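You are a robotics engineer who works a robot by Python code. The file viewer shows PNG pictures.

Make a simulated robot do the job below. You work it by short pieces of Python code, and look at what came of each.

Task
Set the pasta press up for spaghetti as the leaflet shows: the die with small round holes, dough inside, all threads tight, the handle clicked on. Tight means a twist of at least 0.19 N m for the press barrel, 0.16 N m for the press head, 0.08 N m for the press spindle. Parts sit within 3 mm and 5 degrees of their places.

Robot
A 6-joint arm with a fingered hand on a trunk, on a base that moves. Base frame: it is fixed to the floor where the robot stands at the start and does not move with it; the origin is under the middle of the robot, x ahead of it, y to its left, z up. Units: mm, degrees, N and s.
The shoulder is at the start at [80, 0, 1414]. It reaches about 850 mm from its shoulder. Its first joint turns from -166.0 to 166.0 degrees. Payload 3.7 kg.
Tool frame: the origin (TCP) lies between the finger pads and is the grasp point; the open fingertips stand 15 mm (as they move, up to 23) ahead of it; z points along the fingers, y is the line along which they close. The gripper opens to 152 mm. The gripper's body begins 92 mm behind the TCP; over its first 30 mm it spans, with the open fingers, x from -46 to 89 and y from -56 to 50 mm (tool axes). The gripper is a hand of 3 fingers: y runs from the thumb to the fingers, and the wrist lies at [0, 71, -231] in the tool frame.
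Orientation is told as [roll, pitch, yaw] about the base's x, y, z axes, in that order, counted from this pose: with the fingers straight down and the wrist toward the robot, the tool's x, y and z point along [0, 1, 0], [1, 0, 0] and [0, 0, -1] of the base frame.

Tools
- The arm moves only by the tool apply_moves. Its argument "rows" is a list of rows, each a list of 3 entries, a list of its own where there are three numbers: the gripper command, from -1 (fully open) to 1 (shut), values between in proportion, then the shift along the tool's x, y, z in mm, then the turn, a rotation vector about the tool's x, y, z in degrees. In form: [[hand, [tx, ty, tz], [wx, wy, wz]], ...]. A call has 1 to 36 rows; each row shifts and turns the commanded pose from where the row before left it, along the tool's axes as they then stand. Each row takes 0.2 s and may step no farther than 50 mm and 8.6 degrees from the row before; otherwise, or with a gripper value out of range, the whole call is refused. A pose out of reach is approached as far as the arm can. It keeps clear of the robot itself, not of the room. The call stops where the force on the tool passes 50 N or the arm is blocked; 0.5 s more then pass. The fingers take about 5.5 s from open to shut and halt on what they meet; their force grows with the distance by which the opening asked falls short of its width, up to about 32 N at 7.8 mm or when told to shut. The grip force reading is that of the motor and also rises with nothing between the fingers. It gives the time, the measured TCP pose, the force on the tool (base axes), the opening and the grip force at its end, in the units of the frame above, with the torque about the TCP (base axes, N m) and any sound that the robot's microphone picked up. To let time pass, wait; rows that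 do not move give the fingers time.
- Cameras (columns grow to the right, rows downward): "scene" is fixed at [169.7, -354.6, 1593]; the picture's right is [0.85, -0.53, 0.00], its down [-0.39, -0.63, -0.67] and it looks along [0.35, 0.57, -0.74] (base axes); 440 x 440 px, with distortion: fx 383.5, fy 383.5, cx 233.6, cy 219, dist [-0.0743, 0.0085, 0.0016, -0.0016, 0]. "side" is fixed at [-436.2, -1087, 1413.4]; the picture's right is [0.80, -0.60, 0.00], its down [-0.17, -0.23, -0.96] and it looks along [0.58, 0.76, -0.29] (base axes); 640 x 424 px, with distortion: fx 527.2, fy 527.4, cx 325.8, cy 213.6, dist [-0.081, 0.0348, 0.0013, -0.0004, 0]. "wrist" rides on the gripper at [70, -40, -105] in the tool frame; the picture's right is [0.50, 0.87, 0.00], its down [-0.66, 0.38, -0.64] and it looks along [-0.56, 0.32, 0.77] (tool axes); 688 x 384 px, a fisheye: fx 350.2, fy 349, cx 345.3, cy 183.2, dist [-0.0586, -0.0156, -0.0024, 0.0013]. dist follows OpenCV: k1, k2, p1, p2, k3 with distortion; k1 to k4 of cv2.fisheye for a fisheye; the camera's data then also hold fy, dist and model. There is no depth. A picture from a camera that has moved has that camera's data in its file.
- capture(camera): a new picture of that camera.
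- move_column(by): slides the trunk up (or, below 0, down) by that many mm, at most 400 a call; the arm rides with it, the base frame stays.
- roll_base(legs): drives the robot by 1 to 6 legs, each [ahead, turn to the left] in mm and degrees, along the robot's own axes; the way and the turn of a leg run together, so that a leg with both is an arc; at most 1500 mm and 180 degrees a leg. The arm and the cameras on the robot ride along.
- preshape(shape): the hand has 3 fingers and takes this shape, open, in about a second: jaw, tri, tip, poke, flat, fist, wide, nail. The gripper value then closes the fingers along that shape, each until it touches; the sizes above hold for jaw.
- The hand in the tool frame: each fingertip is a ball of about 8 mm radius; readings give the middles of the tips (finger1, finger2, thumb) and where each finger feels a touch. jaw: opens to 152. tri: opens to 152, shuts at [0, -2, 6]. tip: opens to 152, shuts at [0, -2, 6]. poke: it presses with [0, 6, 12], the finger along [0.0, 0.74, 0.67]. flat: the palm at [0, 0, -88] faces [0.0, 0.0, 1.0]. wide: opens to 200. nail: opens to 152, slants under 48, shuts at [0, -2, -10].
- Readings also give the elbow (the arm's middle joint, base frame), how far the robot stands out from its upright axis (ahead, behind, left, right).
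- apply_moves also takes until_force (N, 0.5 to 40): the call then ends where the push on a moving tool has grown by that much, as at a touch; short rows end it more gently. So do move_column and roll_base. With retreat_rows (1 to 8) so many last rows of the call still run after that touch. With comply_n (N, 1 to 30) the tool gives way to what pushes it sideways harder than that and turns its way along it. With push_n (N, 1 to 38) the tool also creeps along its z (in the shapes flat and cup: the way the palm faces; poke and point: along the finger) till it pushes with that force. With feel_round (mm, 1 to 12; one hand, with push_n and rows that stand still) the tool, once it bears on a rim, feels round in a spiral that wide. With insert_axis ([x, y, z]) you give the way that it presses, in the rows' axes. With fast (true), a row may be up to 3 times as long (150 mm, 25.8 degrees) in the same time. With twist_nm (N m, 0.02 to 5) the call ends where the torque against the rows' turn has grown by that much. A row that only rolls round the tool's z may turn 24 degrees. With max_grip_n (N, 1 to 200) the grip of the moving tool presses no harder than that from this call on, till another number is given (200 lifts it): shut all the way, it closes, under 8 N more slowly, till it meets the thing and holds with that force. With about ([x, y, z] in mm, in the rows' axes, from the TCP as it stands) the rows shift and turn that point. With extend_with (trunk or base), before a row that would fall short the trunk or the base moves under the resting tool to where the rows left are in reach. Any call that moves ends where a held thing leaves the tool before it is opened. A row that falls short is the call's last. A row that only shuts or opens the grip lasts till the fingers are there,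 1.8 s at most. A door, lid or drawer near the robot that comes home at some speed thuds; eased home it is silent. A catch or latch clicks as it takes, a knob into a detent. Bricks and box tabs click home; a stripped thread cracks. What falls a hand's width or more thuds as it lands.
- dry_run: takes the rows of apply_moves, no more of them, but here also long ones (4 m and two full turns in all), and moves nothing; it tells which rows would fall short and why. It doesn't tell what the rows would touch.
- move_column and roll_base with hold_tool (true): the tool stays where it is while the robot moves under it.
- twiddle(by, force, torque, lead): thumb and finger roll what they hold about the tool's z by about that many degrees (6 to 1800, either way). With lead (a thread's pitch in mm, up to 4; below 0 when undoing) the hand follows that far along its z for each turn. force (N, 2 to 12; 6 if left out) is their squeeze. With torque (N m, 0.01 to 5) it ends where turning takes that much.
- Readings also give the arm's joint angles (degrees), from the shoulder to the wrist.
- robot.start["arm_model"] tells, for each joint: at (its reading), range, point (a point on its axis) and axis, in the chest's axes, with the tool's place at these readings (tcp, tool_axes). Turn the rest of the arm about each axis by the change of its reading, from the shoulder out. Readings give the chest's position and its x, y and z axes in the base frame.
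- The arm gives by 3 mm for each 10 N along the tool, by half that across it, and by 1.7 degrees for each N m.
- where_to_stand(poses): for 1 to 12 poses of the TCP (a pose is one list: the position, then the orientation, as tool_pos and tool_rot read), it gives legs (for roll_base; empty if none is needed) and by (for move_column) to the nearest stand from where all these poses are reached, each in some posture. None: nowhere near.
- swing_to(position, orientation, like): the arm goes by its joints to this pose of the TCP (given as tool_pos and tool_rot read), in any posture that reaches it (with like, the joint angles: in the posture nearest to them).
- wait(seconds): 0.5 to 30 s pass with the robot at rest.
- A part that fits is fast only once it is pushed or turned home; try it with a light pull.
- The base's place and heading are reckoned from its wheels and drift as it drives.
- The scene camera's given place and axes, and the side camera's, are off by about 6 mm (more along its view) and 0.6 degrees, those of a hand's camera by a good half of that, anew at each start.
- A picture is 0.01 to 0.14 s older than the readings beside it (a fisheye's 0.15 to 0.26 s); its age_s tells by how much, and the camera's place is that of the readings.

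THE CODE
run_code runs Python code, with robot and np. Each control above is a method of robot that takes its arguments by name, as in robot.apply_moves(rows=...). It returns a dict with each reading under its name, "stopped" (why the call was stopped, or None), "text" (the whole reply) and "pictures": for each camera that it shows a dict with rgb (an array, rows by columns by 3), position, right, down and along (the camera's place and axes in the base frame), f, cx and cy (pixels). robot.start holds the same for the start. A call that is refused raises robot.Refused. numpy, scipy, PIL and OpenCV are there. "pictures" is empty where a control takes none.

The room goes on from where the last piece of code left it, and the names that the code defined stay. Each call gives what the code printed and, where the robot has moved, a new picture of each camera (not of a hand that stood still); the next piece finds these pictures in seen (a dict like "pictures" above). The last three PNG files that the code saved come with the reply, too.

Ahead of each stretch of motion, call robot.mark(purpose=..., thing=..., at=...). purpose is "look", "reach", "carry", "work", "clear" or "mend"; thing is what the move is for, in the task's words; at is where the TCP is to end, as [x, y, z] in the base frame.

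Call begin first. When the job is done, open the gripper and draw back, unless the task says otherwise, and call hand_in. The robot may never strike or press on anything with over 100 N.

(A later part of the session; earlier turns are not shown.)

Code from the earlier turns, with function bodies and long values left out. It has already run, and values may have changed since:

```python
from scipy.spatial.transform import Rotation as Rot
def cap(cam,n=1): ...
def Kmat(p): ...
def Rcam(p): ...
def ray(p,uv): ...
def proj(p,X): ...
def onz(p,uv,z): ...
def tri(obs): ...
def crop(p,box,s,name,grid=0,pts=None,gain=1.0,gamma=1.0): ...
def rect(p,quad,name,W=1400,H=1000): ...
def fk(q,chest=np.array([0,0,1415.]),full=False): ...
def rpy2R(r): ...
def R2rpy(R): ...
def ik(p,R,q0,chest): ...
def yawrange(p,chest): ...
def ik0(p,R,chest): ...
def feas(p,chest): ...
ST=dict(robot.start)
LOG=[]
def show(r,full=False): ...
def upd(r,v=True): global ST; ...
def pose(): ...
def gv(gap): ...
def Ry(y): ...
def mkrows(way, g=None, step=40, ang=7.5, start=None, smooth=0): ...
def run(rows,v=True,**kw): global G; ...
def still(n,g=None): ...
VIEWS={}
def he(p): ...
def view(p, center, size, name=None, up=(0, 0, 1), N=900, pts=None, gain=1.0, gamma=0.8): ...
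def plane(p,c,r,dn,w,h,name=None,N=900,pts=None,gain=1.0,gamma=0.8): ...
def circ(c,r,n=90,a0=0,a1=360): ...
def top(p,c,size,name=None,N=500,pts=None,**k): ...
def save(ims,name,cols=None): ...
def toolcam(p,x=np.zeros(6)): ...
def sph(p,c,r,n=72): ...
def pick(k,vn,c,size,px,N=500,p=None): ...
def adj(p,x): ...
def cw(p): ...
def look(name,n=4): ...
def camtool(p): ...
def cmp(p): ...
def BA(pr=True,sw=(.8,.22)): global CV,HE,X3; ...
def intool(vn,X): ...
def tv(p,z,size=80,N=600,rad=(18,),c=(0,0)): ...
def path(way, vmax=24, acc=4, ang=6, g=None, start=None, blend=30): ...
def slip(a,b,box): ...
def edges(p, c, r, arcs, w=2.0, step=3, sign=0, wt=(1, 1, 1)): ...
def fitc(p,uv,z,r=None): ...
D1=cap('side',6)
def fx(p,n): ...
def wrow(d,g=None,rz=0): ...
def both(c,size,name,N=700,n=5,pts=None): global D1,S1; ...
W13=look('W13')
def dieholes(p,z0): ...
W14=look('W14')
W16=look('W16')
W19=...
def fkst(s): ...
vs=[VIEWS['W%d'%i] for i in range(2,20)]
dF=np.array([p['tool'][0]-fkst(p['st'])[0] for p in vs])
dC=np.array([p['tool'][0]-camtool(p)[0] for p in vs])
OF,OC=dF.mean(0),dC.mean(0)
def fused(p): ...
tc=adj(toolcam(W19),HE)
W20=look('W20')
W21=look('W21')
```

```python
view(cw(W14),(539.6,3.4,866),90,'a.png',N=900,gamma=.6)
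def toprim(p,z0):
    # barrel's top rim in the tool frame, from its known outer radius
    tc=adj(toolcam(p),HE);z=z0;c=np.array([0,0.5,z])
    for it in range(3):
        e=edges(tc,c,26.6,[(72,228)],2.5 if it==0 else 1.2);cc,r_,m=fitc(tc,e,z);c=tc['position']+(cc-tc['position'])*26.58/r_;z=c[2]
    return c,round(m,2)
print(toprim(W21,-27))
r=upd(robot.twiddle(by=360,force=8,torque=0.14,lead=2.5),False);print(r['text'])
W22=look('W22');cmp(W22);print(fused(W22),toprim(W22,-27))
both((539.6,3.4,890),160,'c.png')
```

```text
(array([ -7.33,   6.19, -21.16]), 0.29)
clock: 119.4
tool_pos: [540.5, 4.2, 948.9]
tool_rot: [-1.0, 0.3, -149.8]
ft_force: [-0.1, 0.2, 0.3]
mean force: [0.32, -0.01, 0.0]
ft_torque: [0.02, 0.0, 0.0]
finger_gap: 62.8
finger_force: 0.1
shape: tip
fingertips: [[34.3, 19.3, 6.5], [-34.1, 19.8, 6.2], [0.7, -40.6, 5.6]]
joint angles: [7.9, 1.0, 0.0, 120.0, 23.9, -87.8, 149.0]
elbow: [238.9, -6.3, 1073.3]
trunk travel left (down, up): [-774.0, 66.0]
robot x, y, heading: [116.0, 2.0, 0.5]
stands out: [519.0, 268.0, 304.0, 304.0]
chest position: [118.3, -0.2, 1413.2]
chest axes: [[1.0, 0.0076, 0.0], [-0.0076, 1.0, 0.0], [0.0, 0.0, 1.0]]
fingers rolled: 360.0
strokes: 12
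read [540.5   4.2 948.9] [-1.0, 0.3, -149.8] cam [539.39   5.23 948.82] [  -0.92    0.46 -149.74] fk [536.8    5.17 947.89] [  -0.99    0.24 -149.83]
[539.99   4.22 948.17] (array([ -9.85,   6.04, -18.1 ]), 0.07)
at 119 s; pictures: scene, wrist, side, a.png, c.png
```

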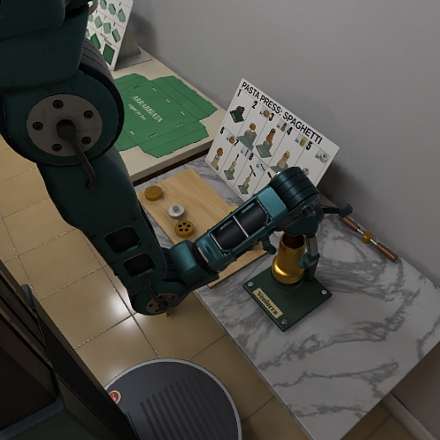

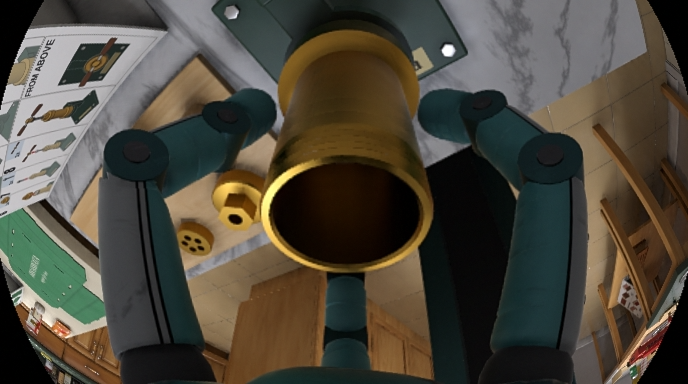

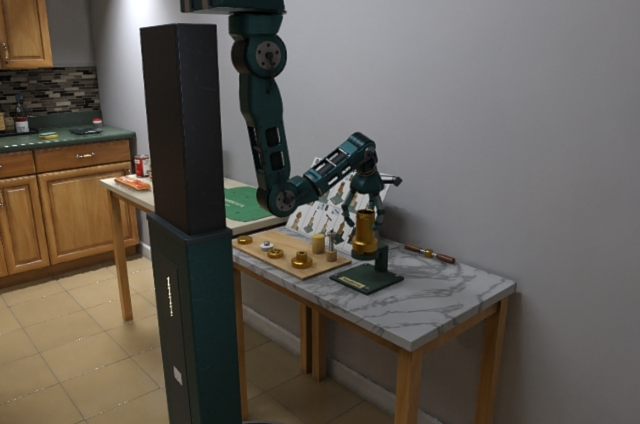

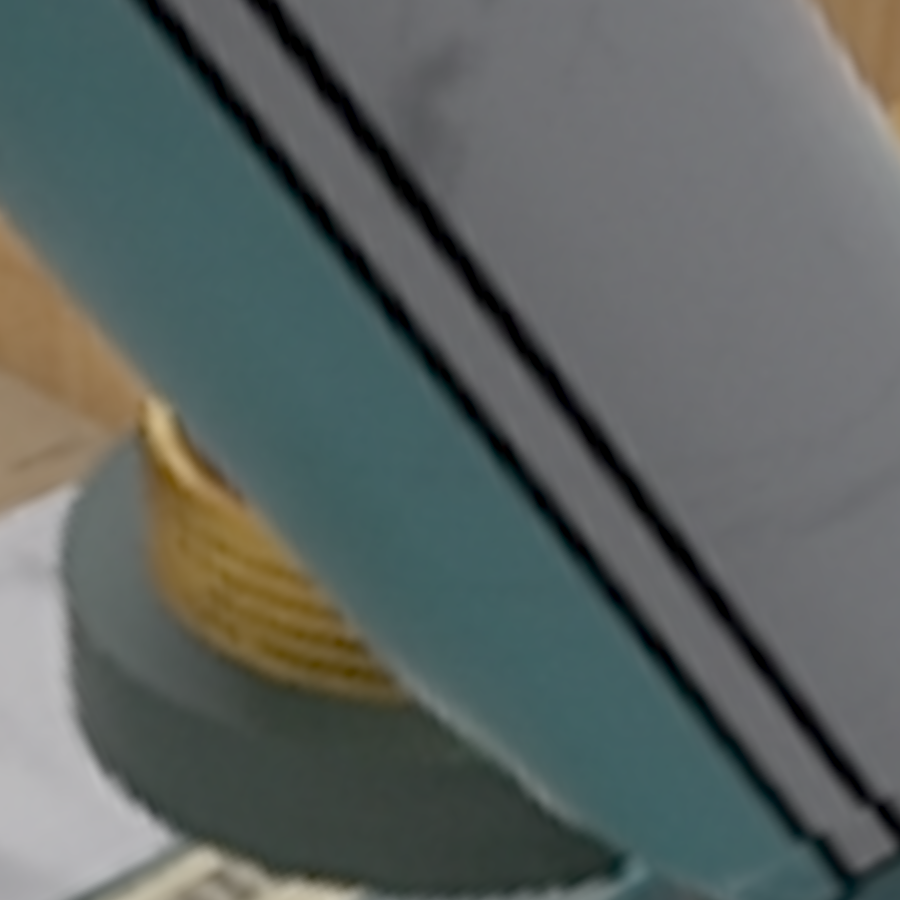

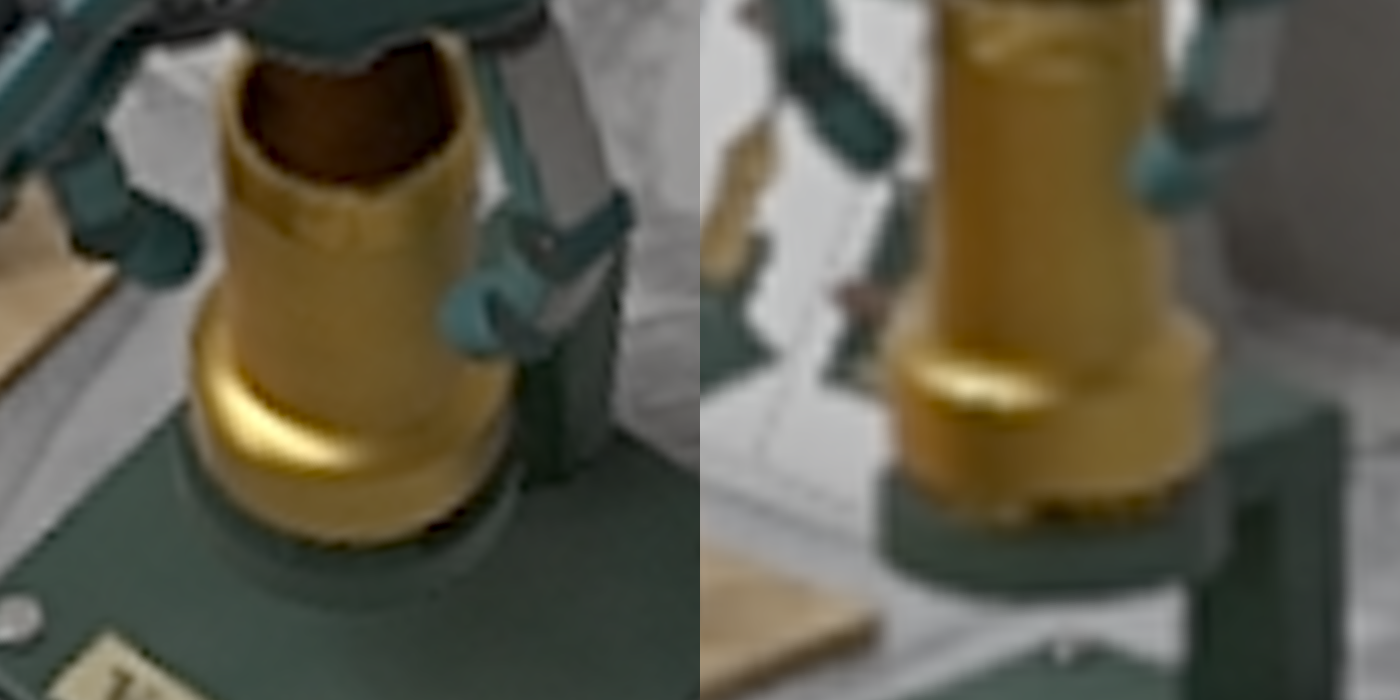

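```python
G=gv(63)
def toprim(p,z0,c0=(0,0)):
    tc=adj(toolcam(p),HE);c=np.array([c0[0],c0[1],z0],float);r_=23.3
    for w in(4,2,1.2):
        e=edges(tc,c,r_,[(0,357)],w,sign=1);c,r_,m=fitc(tc,e,z0)
    return tc['position']+(c-tc['position'])*23.3/r_,round(r_,2),round(m,2)
for p in(W16,W19,W20,W21,W22): print(toprim(p,-27),fused(p))
r=upd(robot.move_column(by=62,hold_tool=True),False);print(r['text'])
W23=look('W23');cmp(W23);print(fused(W23),toprim(W23,-29))
for y in(-172,-168,-165,-95,-90,-85,-80,-75): print(y,robot.dry_run(rows=mkrows([(pose()[0],Ry(y))]))['text'][:110].replace('\n',' '))
```

```text
(array([  1.44,  -0.11, -26.78]), np.float64(23.23), 0.17) [ 655.89 -152.81  844.93]
(array([  1.38,  -0.16, -26.52]), np.float64(23.16), 0.17) [537.81   0.32 971.19]
(array([  1.13,   0.13, -26.3 ]), np.float64(23.09), 0.19) [539.23   3.97 954.48]
(array([  1.35,   0.01, -26.86]), np.float64(23.26), 0.2) [539.79   4.   954.13]
(array([ -0.26,   0.26, -28.86]), np.float64(23.86), 0.15) [539.99   4.22 948.17]
clock: 121.0
tool_pos: [540.3, 4.3, 948.5]
tool_rot: [-1.0, 0.3, -149.8]
ft_force: [0.2, -1.0, 0.9]
ft_torque: [0.04, -0.01, 0.0]
finger_gap: 62.9
finger_force: 0.1
shape: tip
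fingertips: [[34.3, 19.3, 6.5], [-34.1, 19.8, 6.2], [0.7, -40.6, 5.6]]
joint angles: [7.8, -2.0, 0.0, 109.6, 24.7, -75.5, 143.4]
elbow: [220.2, -0.5, 1132.9]
trunk travel left (down, up): [-836.0, 4.0]
robot x, y, heading: [116.0, 2.0, 0.5]
stands out: [519.0, 268.0, 304.0, 304.0]
chest position: [119.9, 0.7, 1473.8]
chest axes: [[1.0, 0.0076, 0.0], [-0.0076, 1.0, 0.0], [0.0, 0.0, 1.0]]
read [540.3   4.3 948.5] [-1.0, 0.3, -149.8] cam [539.19   5.27 948.49] [  -0.9     0.45 -149.73] fk [536.92   5.68 949.26] [  -0.93    0.3  -149.73]
[539.89   4.43 948.39] (array([ -0.17,   0.12, -28.94]), np.float64(23.28), 0.14)
-172 every row is in reach fingertips at the last pose, as now bent (base frame): [[525.0, -34.0, 942.0], [516.0, 3
-168 every row is in reach fingertips at the last pose, as now bent (base frame): [[528.0, -35.0, 942.0], [513.0, 3
-165 every row is in reach fingertips at the last pose, as now bent (base frame): [[530.0, -35.0, 942.0], [512.0, 3
-95 every row is in reach fingertips at the last pose, as now bent (base frame): [[573.0, -19.0, 942.0], [505.0, -
-90 every row is in reach fingertips at the last pose, as now bent (base frame): [[575.0, -16.0, 942.0], [506.0, -
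-85 every row is in reach fingertips at the last pose, as now bent (base frame): [[577.0, -13.0, 942.0], [508.0, -
-80 every row is in reach fingertips at the last pose, as now bent (base frame): [[578.0, -10.0, 942.0], [510.0, -
-75 would fall short: row 10 (row 10: joint 5 at its end (1 is at the shoulder); short by 1.0 mm and 3.0 degrees;
at 121 s; pictures: scene, wrist, side
```

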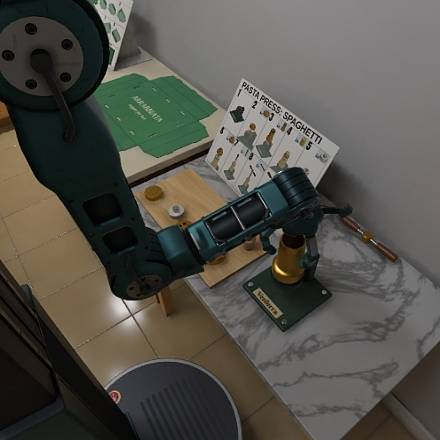

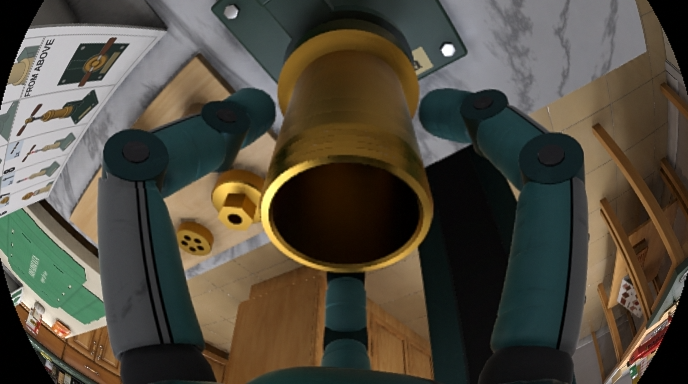

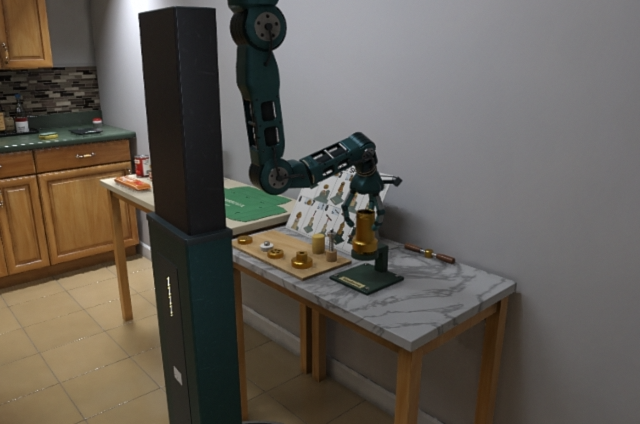

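```python
def brief(r,t=''): print(t,'t',r['clock'],'p',r['tool_pos'],'r',r['tool_rot'],'F',r.get('mean force',r['ft_force']),'T',r['ft_torque'],'gap',r['finger_gap'],r['finger_force'],'|',r['stopped'],[ (k,r[k]) for k in r if 'sound' in k or 'heard' in k])
def back(target,yaw,gap,rate=22):
    # open, then roll back to yaw, ending upright at target
    p,R=pose();g=gv(gap);rows=[]
    if G>g+.02: rows.append([g,[0,0,0],[0,0,0]])
    y=ST['tool_rot'][2];y=y-360 if y>90 else y;dy=yaw-y
    d0=float(np.clip(dy,-8,8));R1=Ry(y+d0)
    rows.append([g,(R.T@(np.array(target)-p)).tolist(),np.degrees(Rot.from_matrix(R.T@R1).as_rotvec()).tolist()])
    n=int(np.ceil(abs(dy-d0)/rate))
    rows+=[[g,[0,0,0],[0,0,-(dy-d0)/n]] for _ in range(n)]
    return run(rows,False)
def stroke(deg,lead,grip,tw,rate=17):
    r=run(still(1,1),False,max_grip_n=grip)
    if r['finger_force']<.7*grip: r=run(still(2,1),False)
    n=int(np.ceil(deg/rate))
    return run([[1,[0,0,lead*deg/360/n],[0,0,deg/n]]]*n,False,twist_nm=tw)
z=948.
for i in range(2):
    r=back((539.7,3.9,z),-85,62);brief(r,'back')
    w=look('Wb%d'%i,2);t=toprim(w,-29);print(fused(w),t,'top',fused(w)[2]-t[0][2])
    r=stroke(83,3.5,10,0.12);brief(LOG[-2],'grip');brief(r,'turn');z-=.8
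    if r['stopped']: break
w=look('Wb',2);t=toprim(w,-29);print(fused(w),t,'top',fused(w)[2]-t[0][2])
```

```text
back t 122.2 p [539.1, 3.9, 946.9] r [0.2, 0.1, -84.8] F [0.8, 0.3, -0.6] T [-0.01, -0.04, 0.01] gap 61.5 0.1 | None []
[539.04   3.84 947.86] (array([  2.38,  -0.21, -30.37]), np.float64(23.72), 0.2) top 978.2237943897543
grip t 123.4 p [539.2, 3.7, 946.6] r [0.1, 0.0, -84.8] F [0.21, -0.09, 0.06] T [-0.03, -0.01, -0.02] gap 51.1 10.5 | None []
turn t 124.9 p [540.4, 5.5, 946.7] r [0.0, 0.1, -168.0] F [0.3, 1.5, -0.6] T [-0.03, -0.01, 0.02] gap 51.1 10.3 | None []
back t 127.5 p [540.3, 2.1, 947.8] r [0.2, 0.1, -85.0] F [1.3, 0.3, 0.2] T [0.01, 0.04, -0.02] gap 61.5 0.0 | None []
[539.61   2.38 947.48] (array([  2.28,  -1.25, -30.52]), np.float64(23.77), 0.18) top 978.0045223505434
grip t 128.8 p [539.8, 2.1, 947.7] r [0.2, 0.2, -84.9] F [-0.11, -0.19, -0.11] T [0.01, -0.03, 0.0] gap 51.5 10.0 | None []
turn t 130.3 p [538.6, 4.4, 946.3] r [-0.1, 0.4, -168.0] F [-0.8, 5.2, 0.9] T [0.0, -0.05, 0.08] gap 50.5 9.6 | None []
[538.86   3.47 946.66] (array([  1.31,  -1.66, -30.25]), np.float64(23.69), 0.23) top 976.9154118461305
at 130 s; pictures: scene, wrist, side
```

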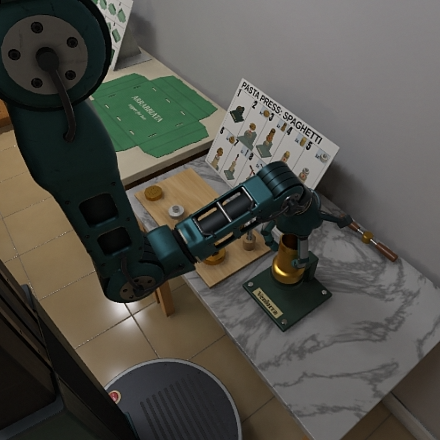

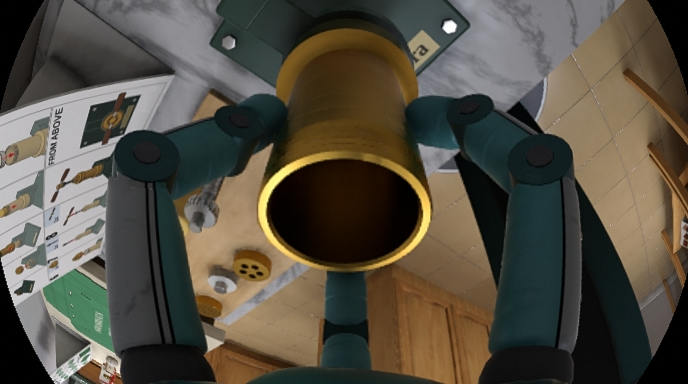

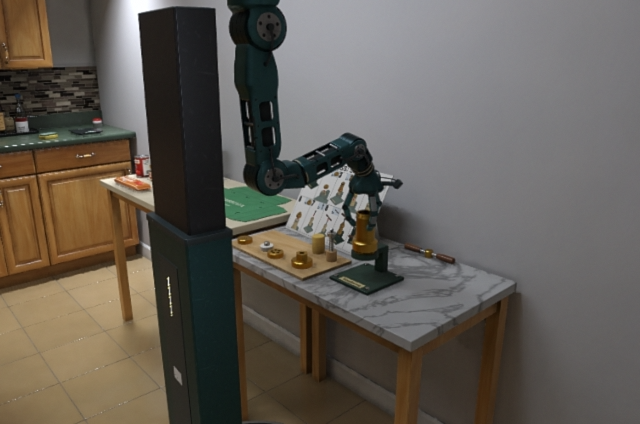

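```python
def hl(p=None,c=(539.6,3.4,880)):
    p=fx(cap('side',4),'D') if p is None else p
    u,v=proj(p,c);im=np.asarray(p['rgb'])[int(v)-8:int(v)+9,int(u)-9:int(u)+1].astype(float);w=np.clip(im[...,1]-120,0,None)*(im[...,0]>im[...,2]+35)
    return (int(v)-8+(w.sum(1)*np.arange(17)).sum()/w.sum())*3.22
h0=hl(D1);print(h0,hl()-h0)
def back(dy,gap,shift=(0,0,0),rate=22):
    g=gv(gap);rows=[[g,[0,0,0],[0,0,0]]] if G>g+.02 else []
    n=int(np.ceil(abs(dy)/rate));d=pose()[1].T@np.array(shift,float)
    rows+=[[g,d.tolist() if i==0 else [0,0,0],[0,0,-dy/n]] for i in range(n)]
    return run(rows,False)
def yaw():
    y=ST['tool_rot'][2];return y-360 if y>90 else y
sh=(0.2,1.9,0)
for i in range(4):
    r=back(-85-yaw(),60,sh);sh=(0,0,0)
    r=stroke(83,3.5,10,0.12);brief(LOG[-2],'grip');brief(r,'turn');print('sunk',hl()-h0)
    if r['stopped']: break
both((539.6,3.4,890),160,'c.png')
```

```text
781.9678000233969 1.917916220605889
grip t 134.3 p [539.3, 2.9, 945.9] r [0.1, 0.1, -84.8] F [0.35, 0.23, 0.12] T [-0.03, 0.0, 0.0] gap 51.8 10.6 | None []
turn t 135.7 p [538.9, 4.1, 944.8] r [-0.1, 0.4, -167.9] F [2.2, 1.1, 0.5] T [-0.03, 0.04, 0.07] gap 52.0 9.5 | None []
sunk 2.3107432130581174
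grip t 139.1 p [540.2, 3.8, 944.8] r [0.2, 0.0, -85.2] F [0.38, -0.16, 0.16] T [0.0, 0.0, 0.03] gap 50.7 9.9 | None []
turn t 140.5 p [540.7, 3.8, 943.6] r [-0.4, 0.3, -167.8] F [2.5, 0.7, -0.8] T [-0.05, 0.01, 0.02] gap 50.8 10.5 | None []
sunk 3.3789244885336984
grip t 143.9 p [540.1, 4.2, 943.9] r [0.2, 0.2, -85.3] F [0.2, -0.26, -0.03] T [0.03, 0.01, 0.01] gap 50.0 10.0 | None []
turn t 145.3 p [540.6, 4.7, 943.2] r [-0.5, 0.4, -168.3] F [1.4, 1.3, 0.0] T [-0.03, 0.0, 0.0] gap 50.2 9.6 | None []
sunk 4.2735180935789
grip t 148.8 p [538.2, 3.0, 942.2] r [-0.1, 0.2, -85.1] F [0.06, 0.29, -0.01] T [0.0, -0.03, 0.01] gap 50.3 9.8 | None []
turn t 150.2 p [539.6, 4.9, 943.1] r [-0.1, 0.6, -168.0] F [1.4, 3.1, 0.6] T [-0.03, -0.01, 0.06] gap 50.0 10.3 | None []
sunk 4.922355945409436
at 150 s; pictures: scene, wrist, side, c.png
```

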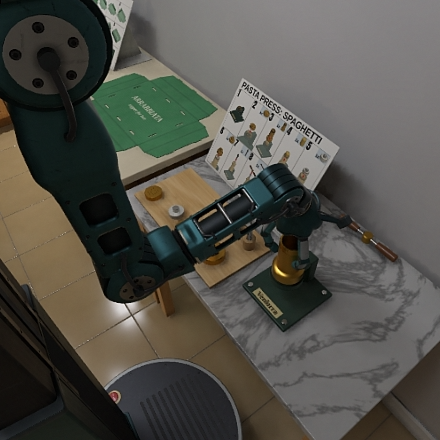

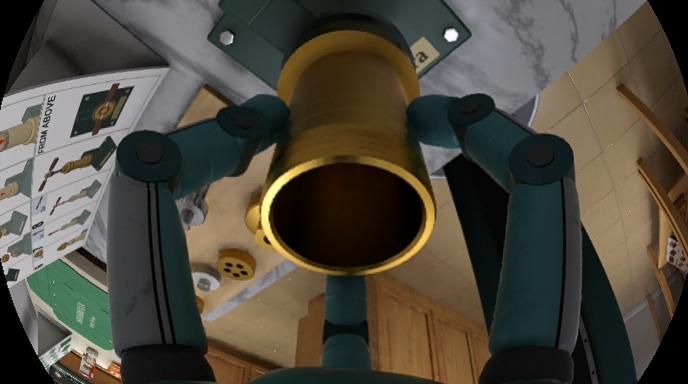

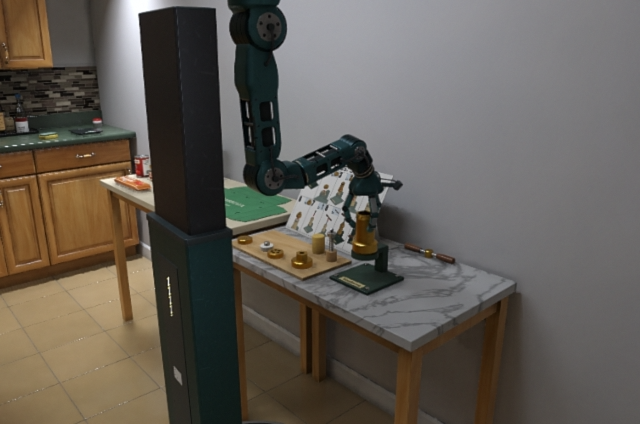

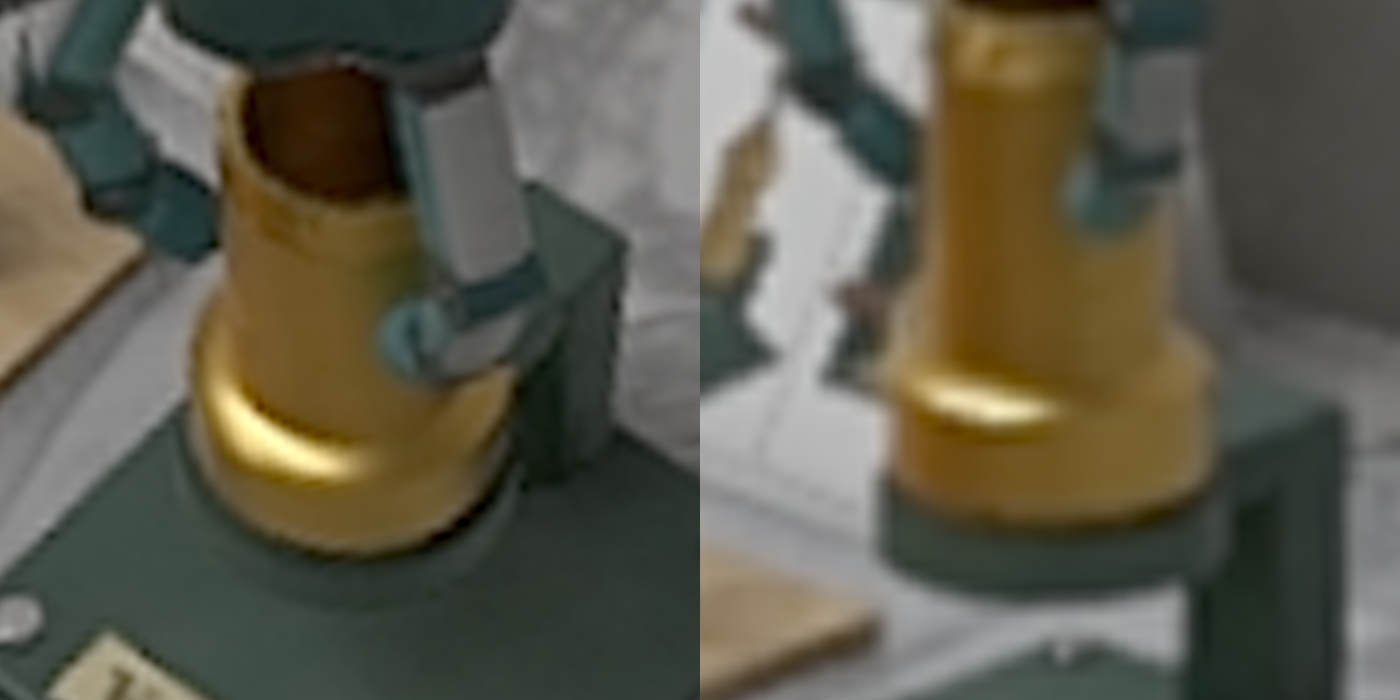

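```python
sh=(0.3,0.4,0)
for i in range(8):
    r=back(-85-yaw(),60,sh);sh=(0,0,0)
    r=stroke(83,3.5,10,0.13,rate=14);brief(r,'turn');print('sunk',hl()-h0)
    if r['stopped'] or abs(r['ft_torque'][2])>.14: break
print(r['text'])
both((539.6,3.4,890),160,'c.png')
```

```text
turn t 155.3 p [541.6, 4.1, 941.4] r [0.0, 0.6, -167.8] F [3.0, -1.1, 0.4] T [-0.03, -0.03, 0.06] gap 49.3 10.0 | None []
sunk 5.4929503458794215
turn t 160.1 p [541.0, 4.0, 942.4] r [-0.2, 0.3, -167.9] F [1.6, 2.3, 0.0] T [0.01, 0.03, 0.03] gap 49.8 10.1 | None []
sunk 6.423591401222893
turn t 164.9 p [539.7, 5.2, 940.8] r [-0.1, 0.2, -137.1] F [0.9, 1.8, 1.0] T [0.04, -0.01, -0.28] gap 50.2 10.1 | stopped in row 6: the torque grew by the amount asked; the commanded pose is now the measured one []
sunk 6.808353822756999
clock: 164.9
tool_pos: [539.7, 5.2, 940.8]
tool_rot: [-0.1, 0.2, -137.1]
ft_force: [0.9, 1.8, 1.0]
ft_torque: [0.04, -0.01, -0.28]
finger_gap: 50.2
finger_force: 10.1
shape: tip
fingertips: [[30.3, 18.1, 6.0], [-28.5, 16.3, 6.7], [-0.2, -33.5, 6.1]]
touch: [[25.4, 14.9, 6.0], [-23.3, 14.1, 6.4], [-1.1, -27.3, 5.8]]
joint angles: [9.2, -0.7, 0.0, 106.8, 30.9, -80.0, 130.1]
elbow: [228.6, -5.6, 1132.4]
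joints allow a turn about the tool's z of: [30.0, -60.0]
trunk travel left (down, up): [-835.0, 5.0]
robot x, y, heading: [116.0, 2.0, 0.5]
stands out: [527.0, 268.0, 304.0, 304.0]
chest position: [119.3, 0.1, 1475.0]
chest axes: [[1.0, 0.0075, -0.0004], [-0.0075, 1.0, -0.0001], [0.0004, 0.0001, 1.0]]
stopped in row 6: the torque grew by the amount asked; the commanded pose is now the measured one
at 165 s; pictures: scene, wrist, side, c.png
```

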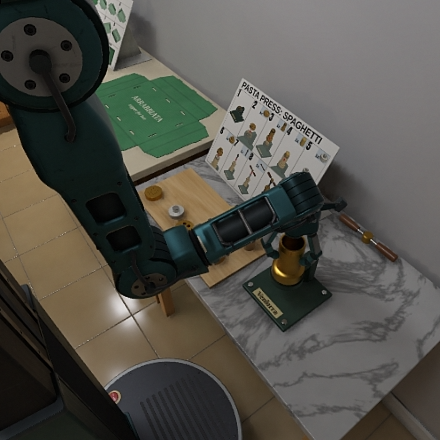

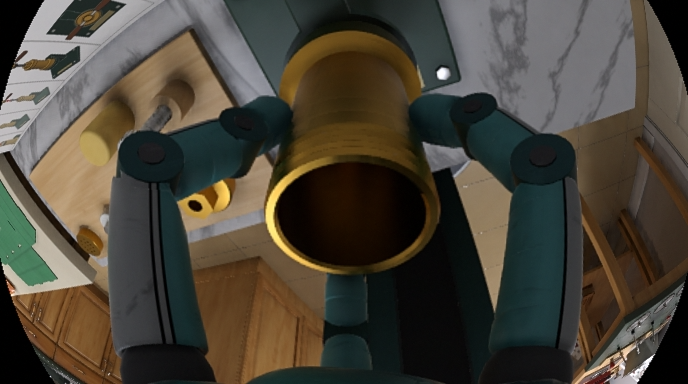

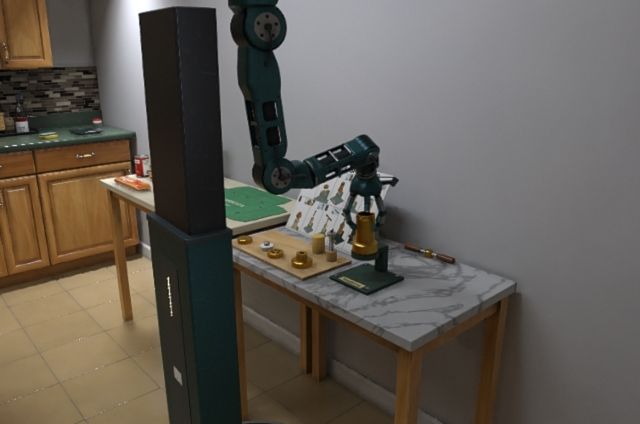

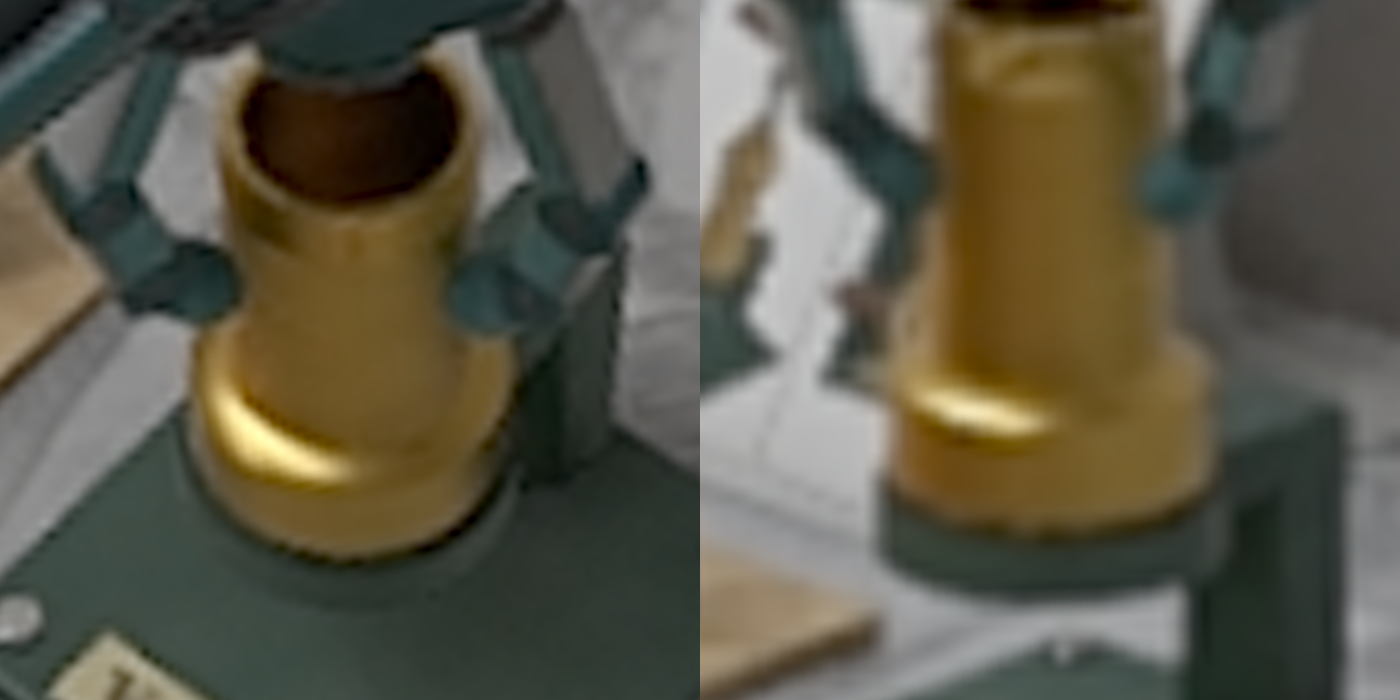

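```python
def tq(n=3):
    v=[ST['ft_torque'][2]]+[upd(robot.wait(seconds=.5),False)['ft_torque'][2] for _ in range(n)];return round(float(np.mean(v)),3),v
for d in(4,2,1.5,1.5,1.5,1.5):
    r=run([[1,[0,0,0],[0,0,d]]],False);brief(r)
    if r['ft_torque'][2]>.25: break
print(tq(2),hl()-h0)
```

```text
t 165.6 p [539.8, 5.5, 941.0] r [0.1, 0.2, -140.5] F [1.2, -1.2, 0.5] T [-0.01, -0.01, 0.28] gap 50.2 9.7 | None []
(0.263, [0.28, 0.26, 0.25]) 6.889512420110236
at 167 s; pictures: scene, wrist, side
```

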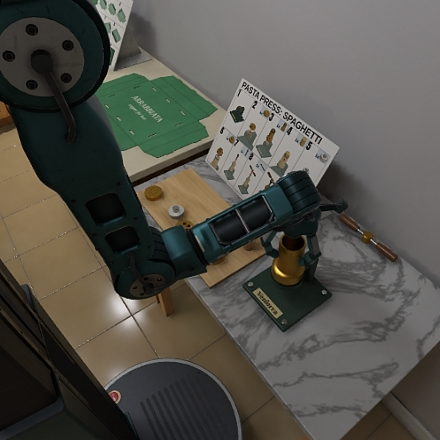

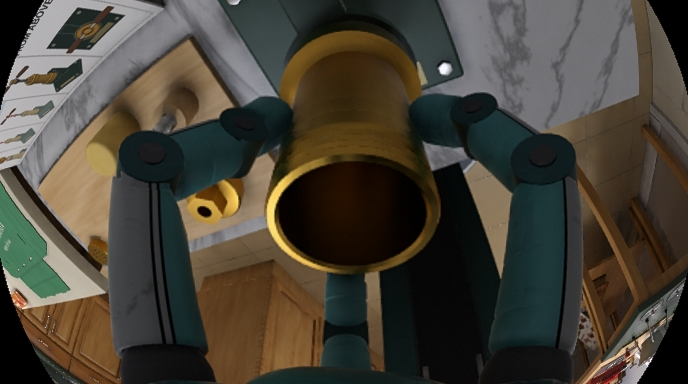

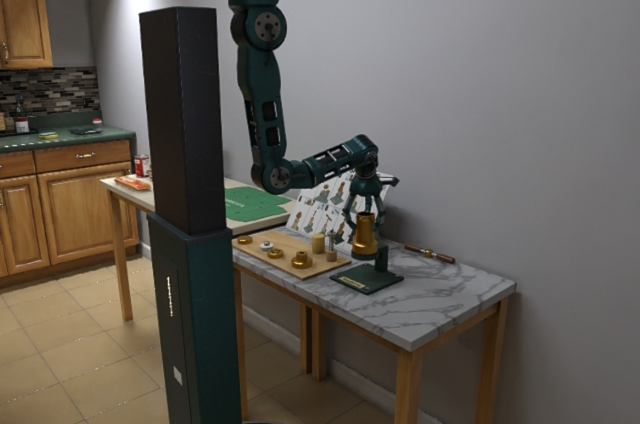

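```python
robot.mark(purpose='clear',thing='press barrel',at=[540,4,1000])
r=run(still(1,gv(66)),False);brief(r)
W24=look('W24');print(fused(W24),toprim(W24,-30))
robot.mark(purpose='reach',thing='dough',at=[552,252.7,828])
rows=path([((540,5,1008),Ry(-130)),((548,170,990),Ry(-115)),((552,252.7,915),Ry(-110)),((552,252.7,850),None)],vmax=32,acc=7,blend=20)
print(len(rows),robot.dry_run(rows=rows+[[G,[0,0,25],[0,0,0]]])['text'])
r=run(rows,False);brief(r)
W25=look('W25');cmp(W25);print(fused(W25))
c=X3['dough']
top(cw(W25),c,90,'a.png',N=900,pts=np.r_[circ(c-[0,0,1.5],21),circ(c-[0,0,57],21)],gamma=.7)
```

```text
t 167.7 p [539.2, 6.6, 941.2] r [0.0, 0.1, -140.7] F [0.74, -0.72, -0.85] T [0.03, -0.01, 0.03] gap 64.8 0.0 | None []
[539.41   6.31 942.1 ] (array([  2.93,   0.71, -29.63]), np.float64(23.19), 0.16)
17 every row is in reach
fingertips at the last pose, as now bent (base frame): [[581.0, 219.0, 819.0], [514.0, 245.0, 819.0], [567.0, 290.0, 819.0]]
 t 171.5 p [552.6, 250.8, 850.7] r [0.0, -0.1, -110.2] F [-0.1, -0.4, -0.3] T [0.03, -0.02, -0.03] gap 64.8 0.1 | None []
read [552.6 250.8 850.7] [0.0, -0.1, -110.2] cam [551.12 251.5  851.19] [   0.19   -0.02 -110.13] fk [549.84 252.37 851.81] [   0.03   -0.01 -110.22]
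[552.28 250.91 850.87]
at 172 s; pictures: scene, wrist, side, a.png
```

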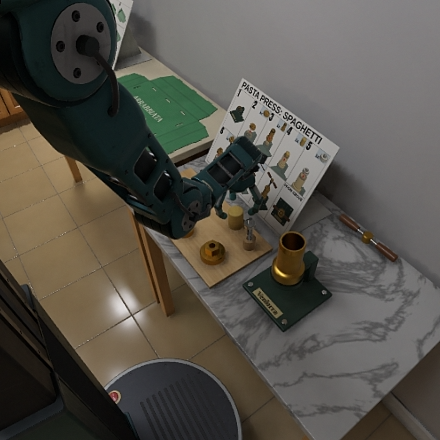

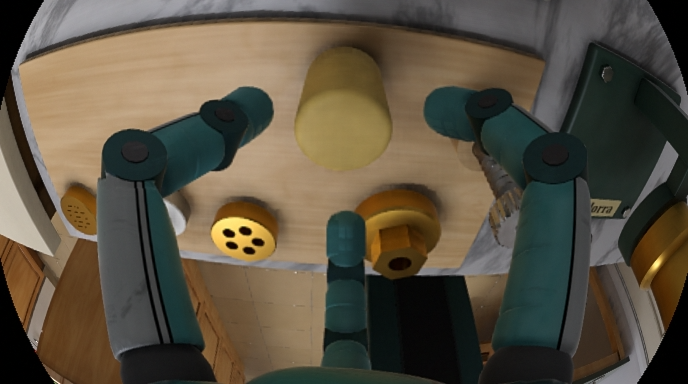

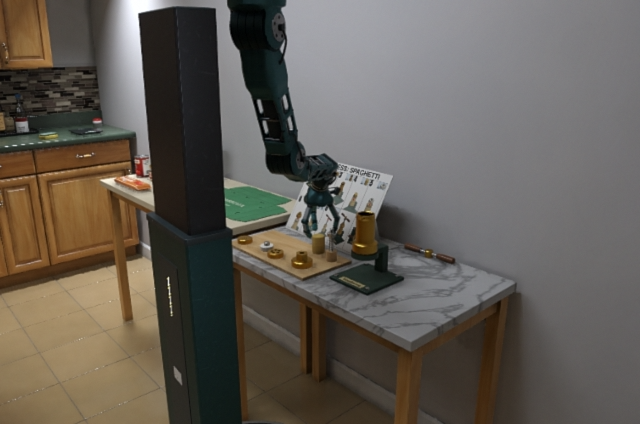

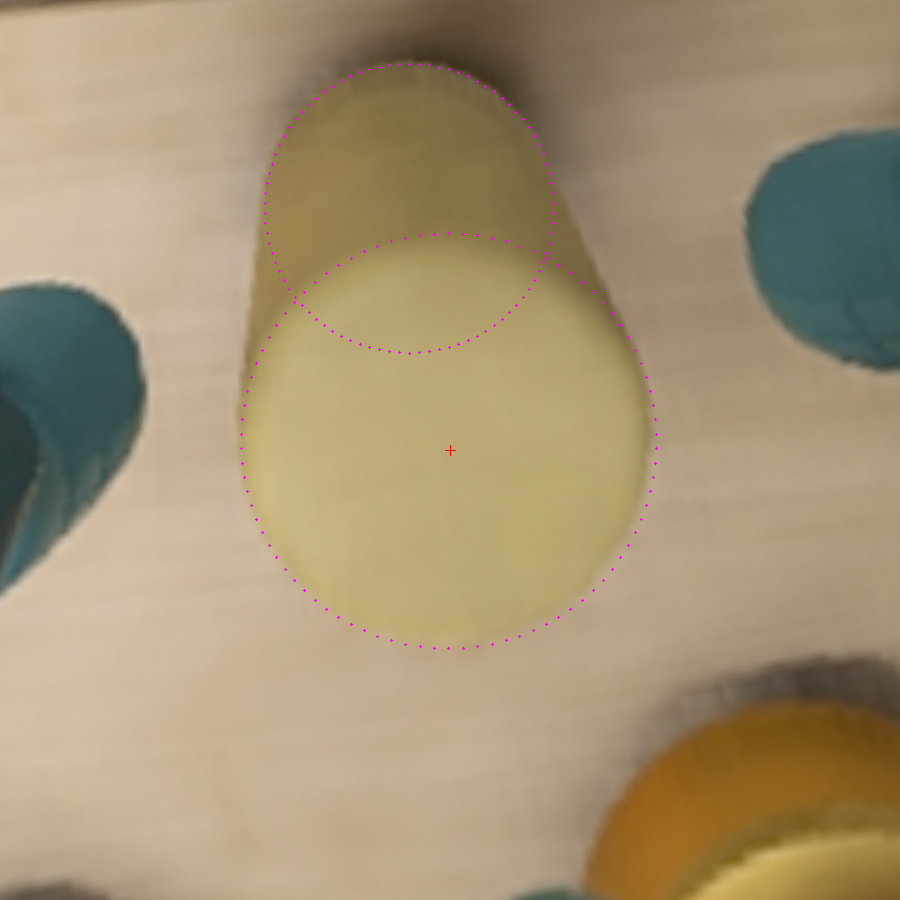

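```python
AX=np.array([539.8,3.8])
r=run([wrow((1.0,1.5,-10),gv(56)),wrow((0,0,-9),gv(56)),wrow((0,0,-4.5),gv(56))],False)
r=run(still(3,1),max_grip_n=9)
W26=look('W26',2)
robot.mark(purpose='carry',thing='dough',at=[539.8,3.8,987])
r=run([[1,[0,0,-d],[0,0,0]] for d in(2,4,6,6,3)],False);brief(r)
W27=look('W27',2);f27=fused(W27);print(fused(W26),f27)
save([tv(W26,-3,rad=(21,)),tv(W27,-3,rad=(21,))],'a.png')
if r['stopped'] is None and r['finger_gap']>34:
    rows=path([((551,248,960),Ry(-113)),((545,130,1045),Ry(-124)),((AX[0],AX[1],1045),Ry(-130)),((AX[0],AX[1],1034),None)],vmax=26,acc=4,blend=24,start=(f27,pose()[1]))
    print(len(rows),robot.dry_run(rows=rows)['text'])
    r=run(rows,False);brief(r)
    W28=look('W28');print(fused(W28))
    tc=adj(toolcam(W28),HE)
    plane(tc,(0,0,63),(-.5,-.866,0),(.866,-.5,0),120,120,'b.png',N=1000,pts=np.r_[circ((0,0,-3),21),circ((0,0,52),21),circ((0,0,63),26.6)],gamma=.6)
    both((539.6,3.4,990),160,'c.png')
```

```text
{'stopped': None, 'clock': 174.1, 'tool_pos': [552.6, 252.6, 828.5], 'tool_rot': [0.1, -0.1, -110.2], 'ft_force': [0.5, -0.8, 0.4], 'mean force': [-0.15, -0.21, 0.06], 'ft_torque': [0.01, 0.01, -0.04], 'finger_gap': 38.2, 'finger_force': 6.2, 'fingertips': [[22.5, 12.3, 6.2], [-23.9, 13.7, 5.7], [-0.1, -27.2, 6.2]], 'touch': [[18.0, 11.1, 6.1], [-19.4, 11.4, 6.4], [0.2, -21.2, 5.6]], 'joint angles': [-28.9, 17.3, 0.0, 58.0, 34.0, -48.1, 122.6], "joints allow a turn about the tool's z of": [30.0, -50.0], 'trunk travel left (down, up)': [-835.0, 5.0]}
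 t 175.4 p [553.5, 253.5, 848.0] r [0.1, 0.0, -110.2] F [0.3, -0.2, -1.3] T [0.01, -0.02, 0.01] gap 37.9 9.1 | None []
[553.91 253.14 828.07] [554.06 254.21 848.36]
21 every row is in reach
fingertips at the last pose, as now bent (base frame): [[550.0, -22.0, 1027.0], [513.0, 7.0, 1027.0], [557.0, 23.0, 1027.0]]
 t 180.2 p [539.3, 1.7, 1032.2] r [-0.1, -0.3, -129.8] F [0.1, -0.8, -0.8] T [0.05, -0.02, 0.01] gap 37.8 8.4 | None []
[ 539.44    2.17 1032.69]
at 180 s; pictures: scene, wrist, side, a.png, b.png, c.png
```

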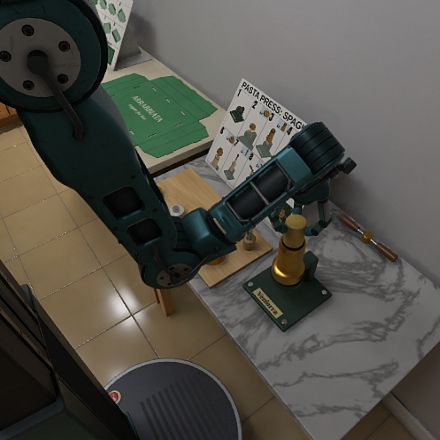

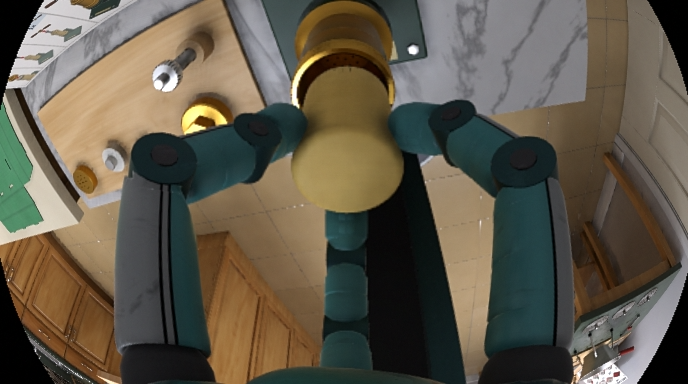

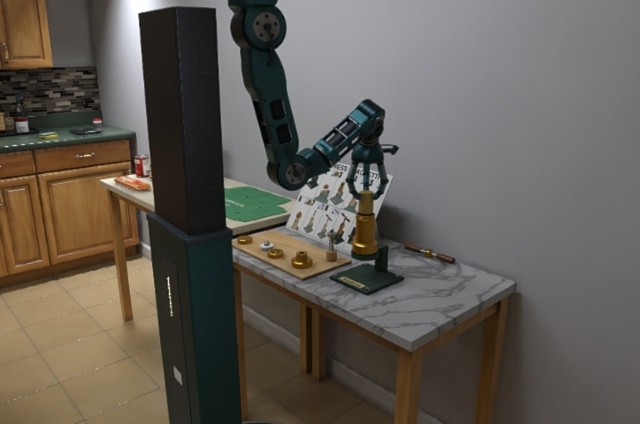

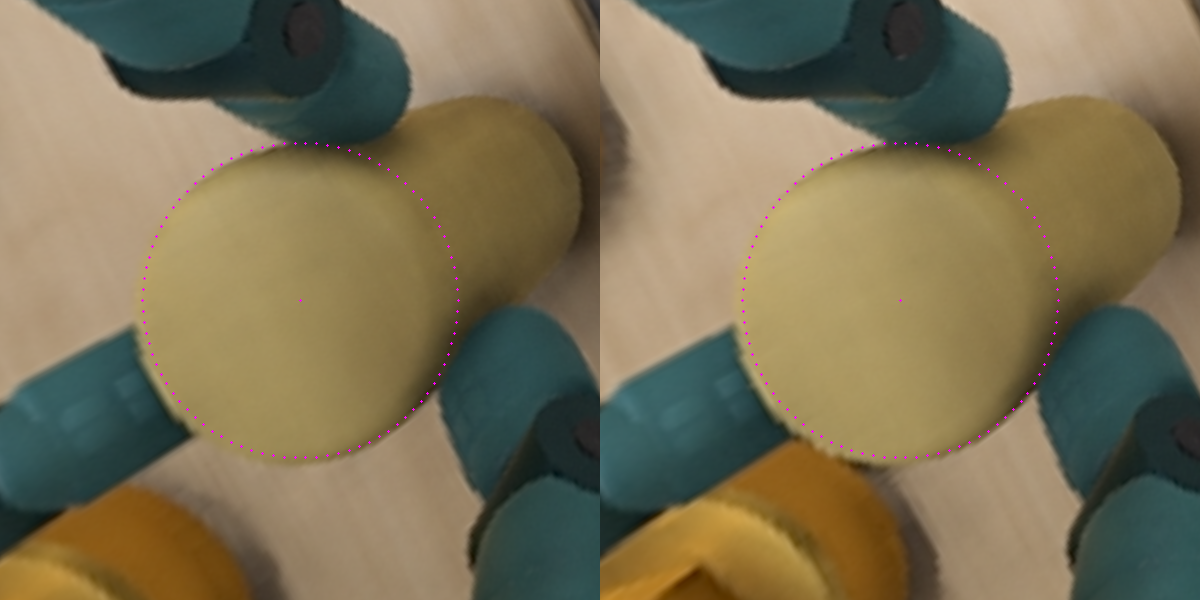

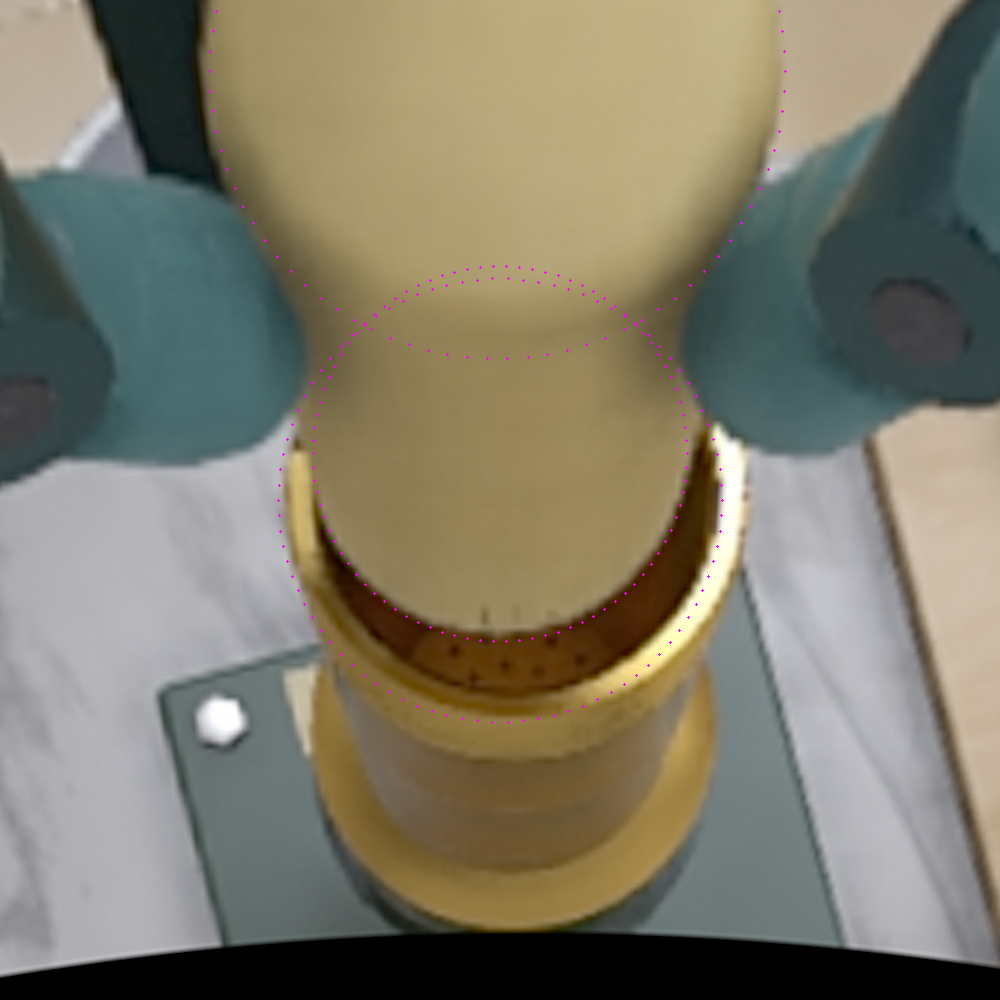

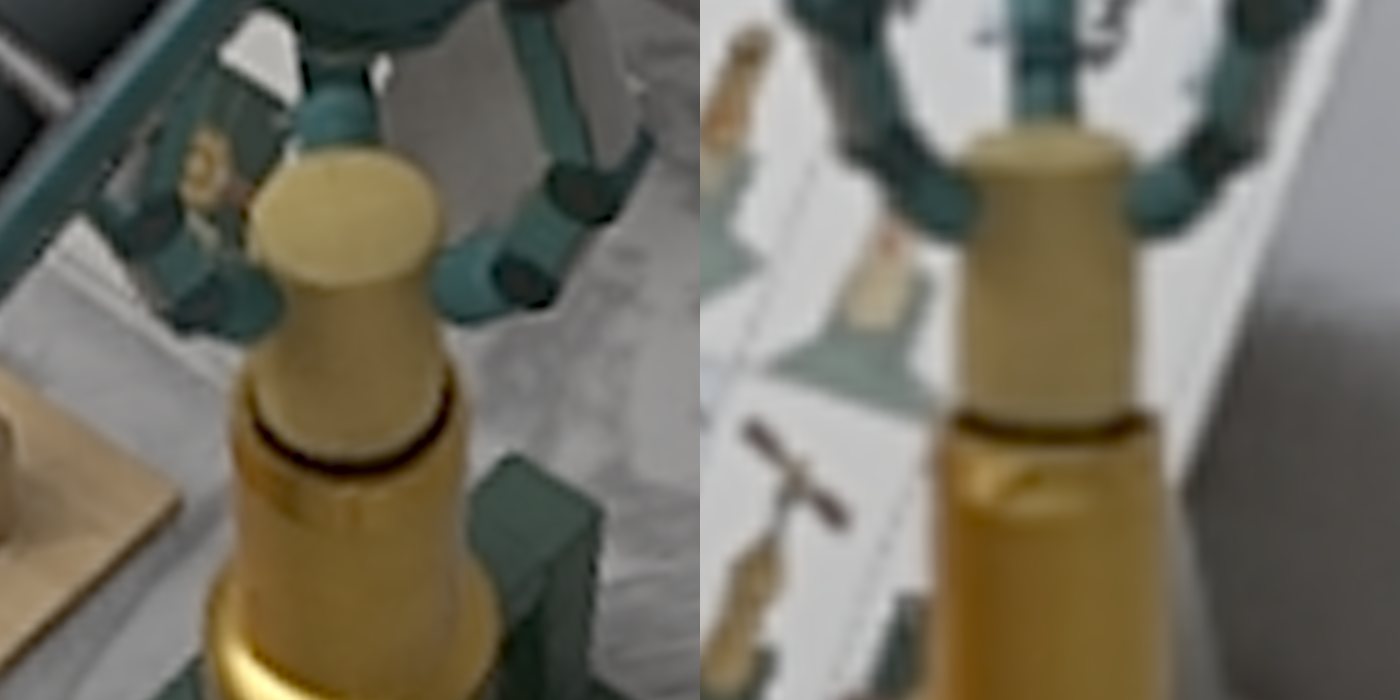

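```python
r=run([[1,[-.2,-2.3,2],[0,0,0]],[1,[0,0,3],[0,0,0]]]+[[1,[0,0,5],[0,0,0]]]*7+[[1,[0,0,3],[0,0,0]],[1,[0,0,2],[0,0,0]]],False,until_force=3);brief(r)
if r['tool_pos'][2]<992:
    r=run(still(1,gv(44))+still(1,gv(56)),False);brief(r)
W29=look('W29');print(fused(W29),toprim(W29,16))
crop(W29,(230,30,460,230),5,'a.png',gamma=.6)
both((539.6,3.4,960),160,'c.png')
```

```text
t 182.7 p [541.2, 4.7, 988.7] r [-0.1, 0.0, -129.7] F [0.7, -0.4, 0.7] T [-0.03, -0.06, -0.01] gap 37.8 9.2 | None []
 t 184.3 p [540.5, 3.5, 987.2] r [-0.2, 0.0, -129.7] F [0.12, 0.31, 0.62] T [0.02, -0.01, 0.03] gap 55.7 0.0 | None []
[541.41   3.93 986.85] (array([ 0.77, -0.36, 13.11]), np.float64(23.87), 0.35)
at 184 s; pictures: scene, wrist, side, a.png, c.png
```

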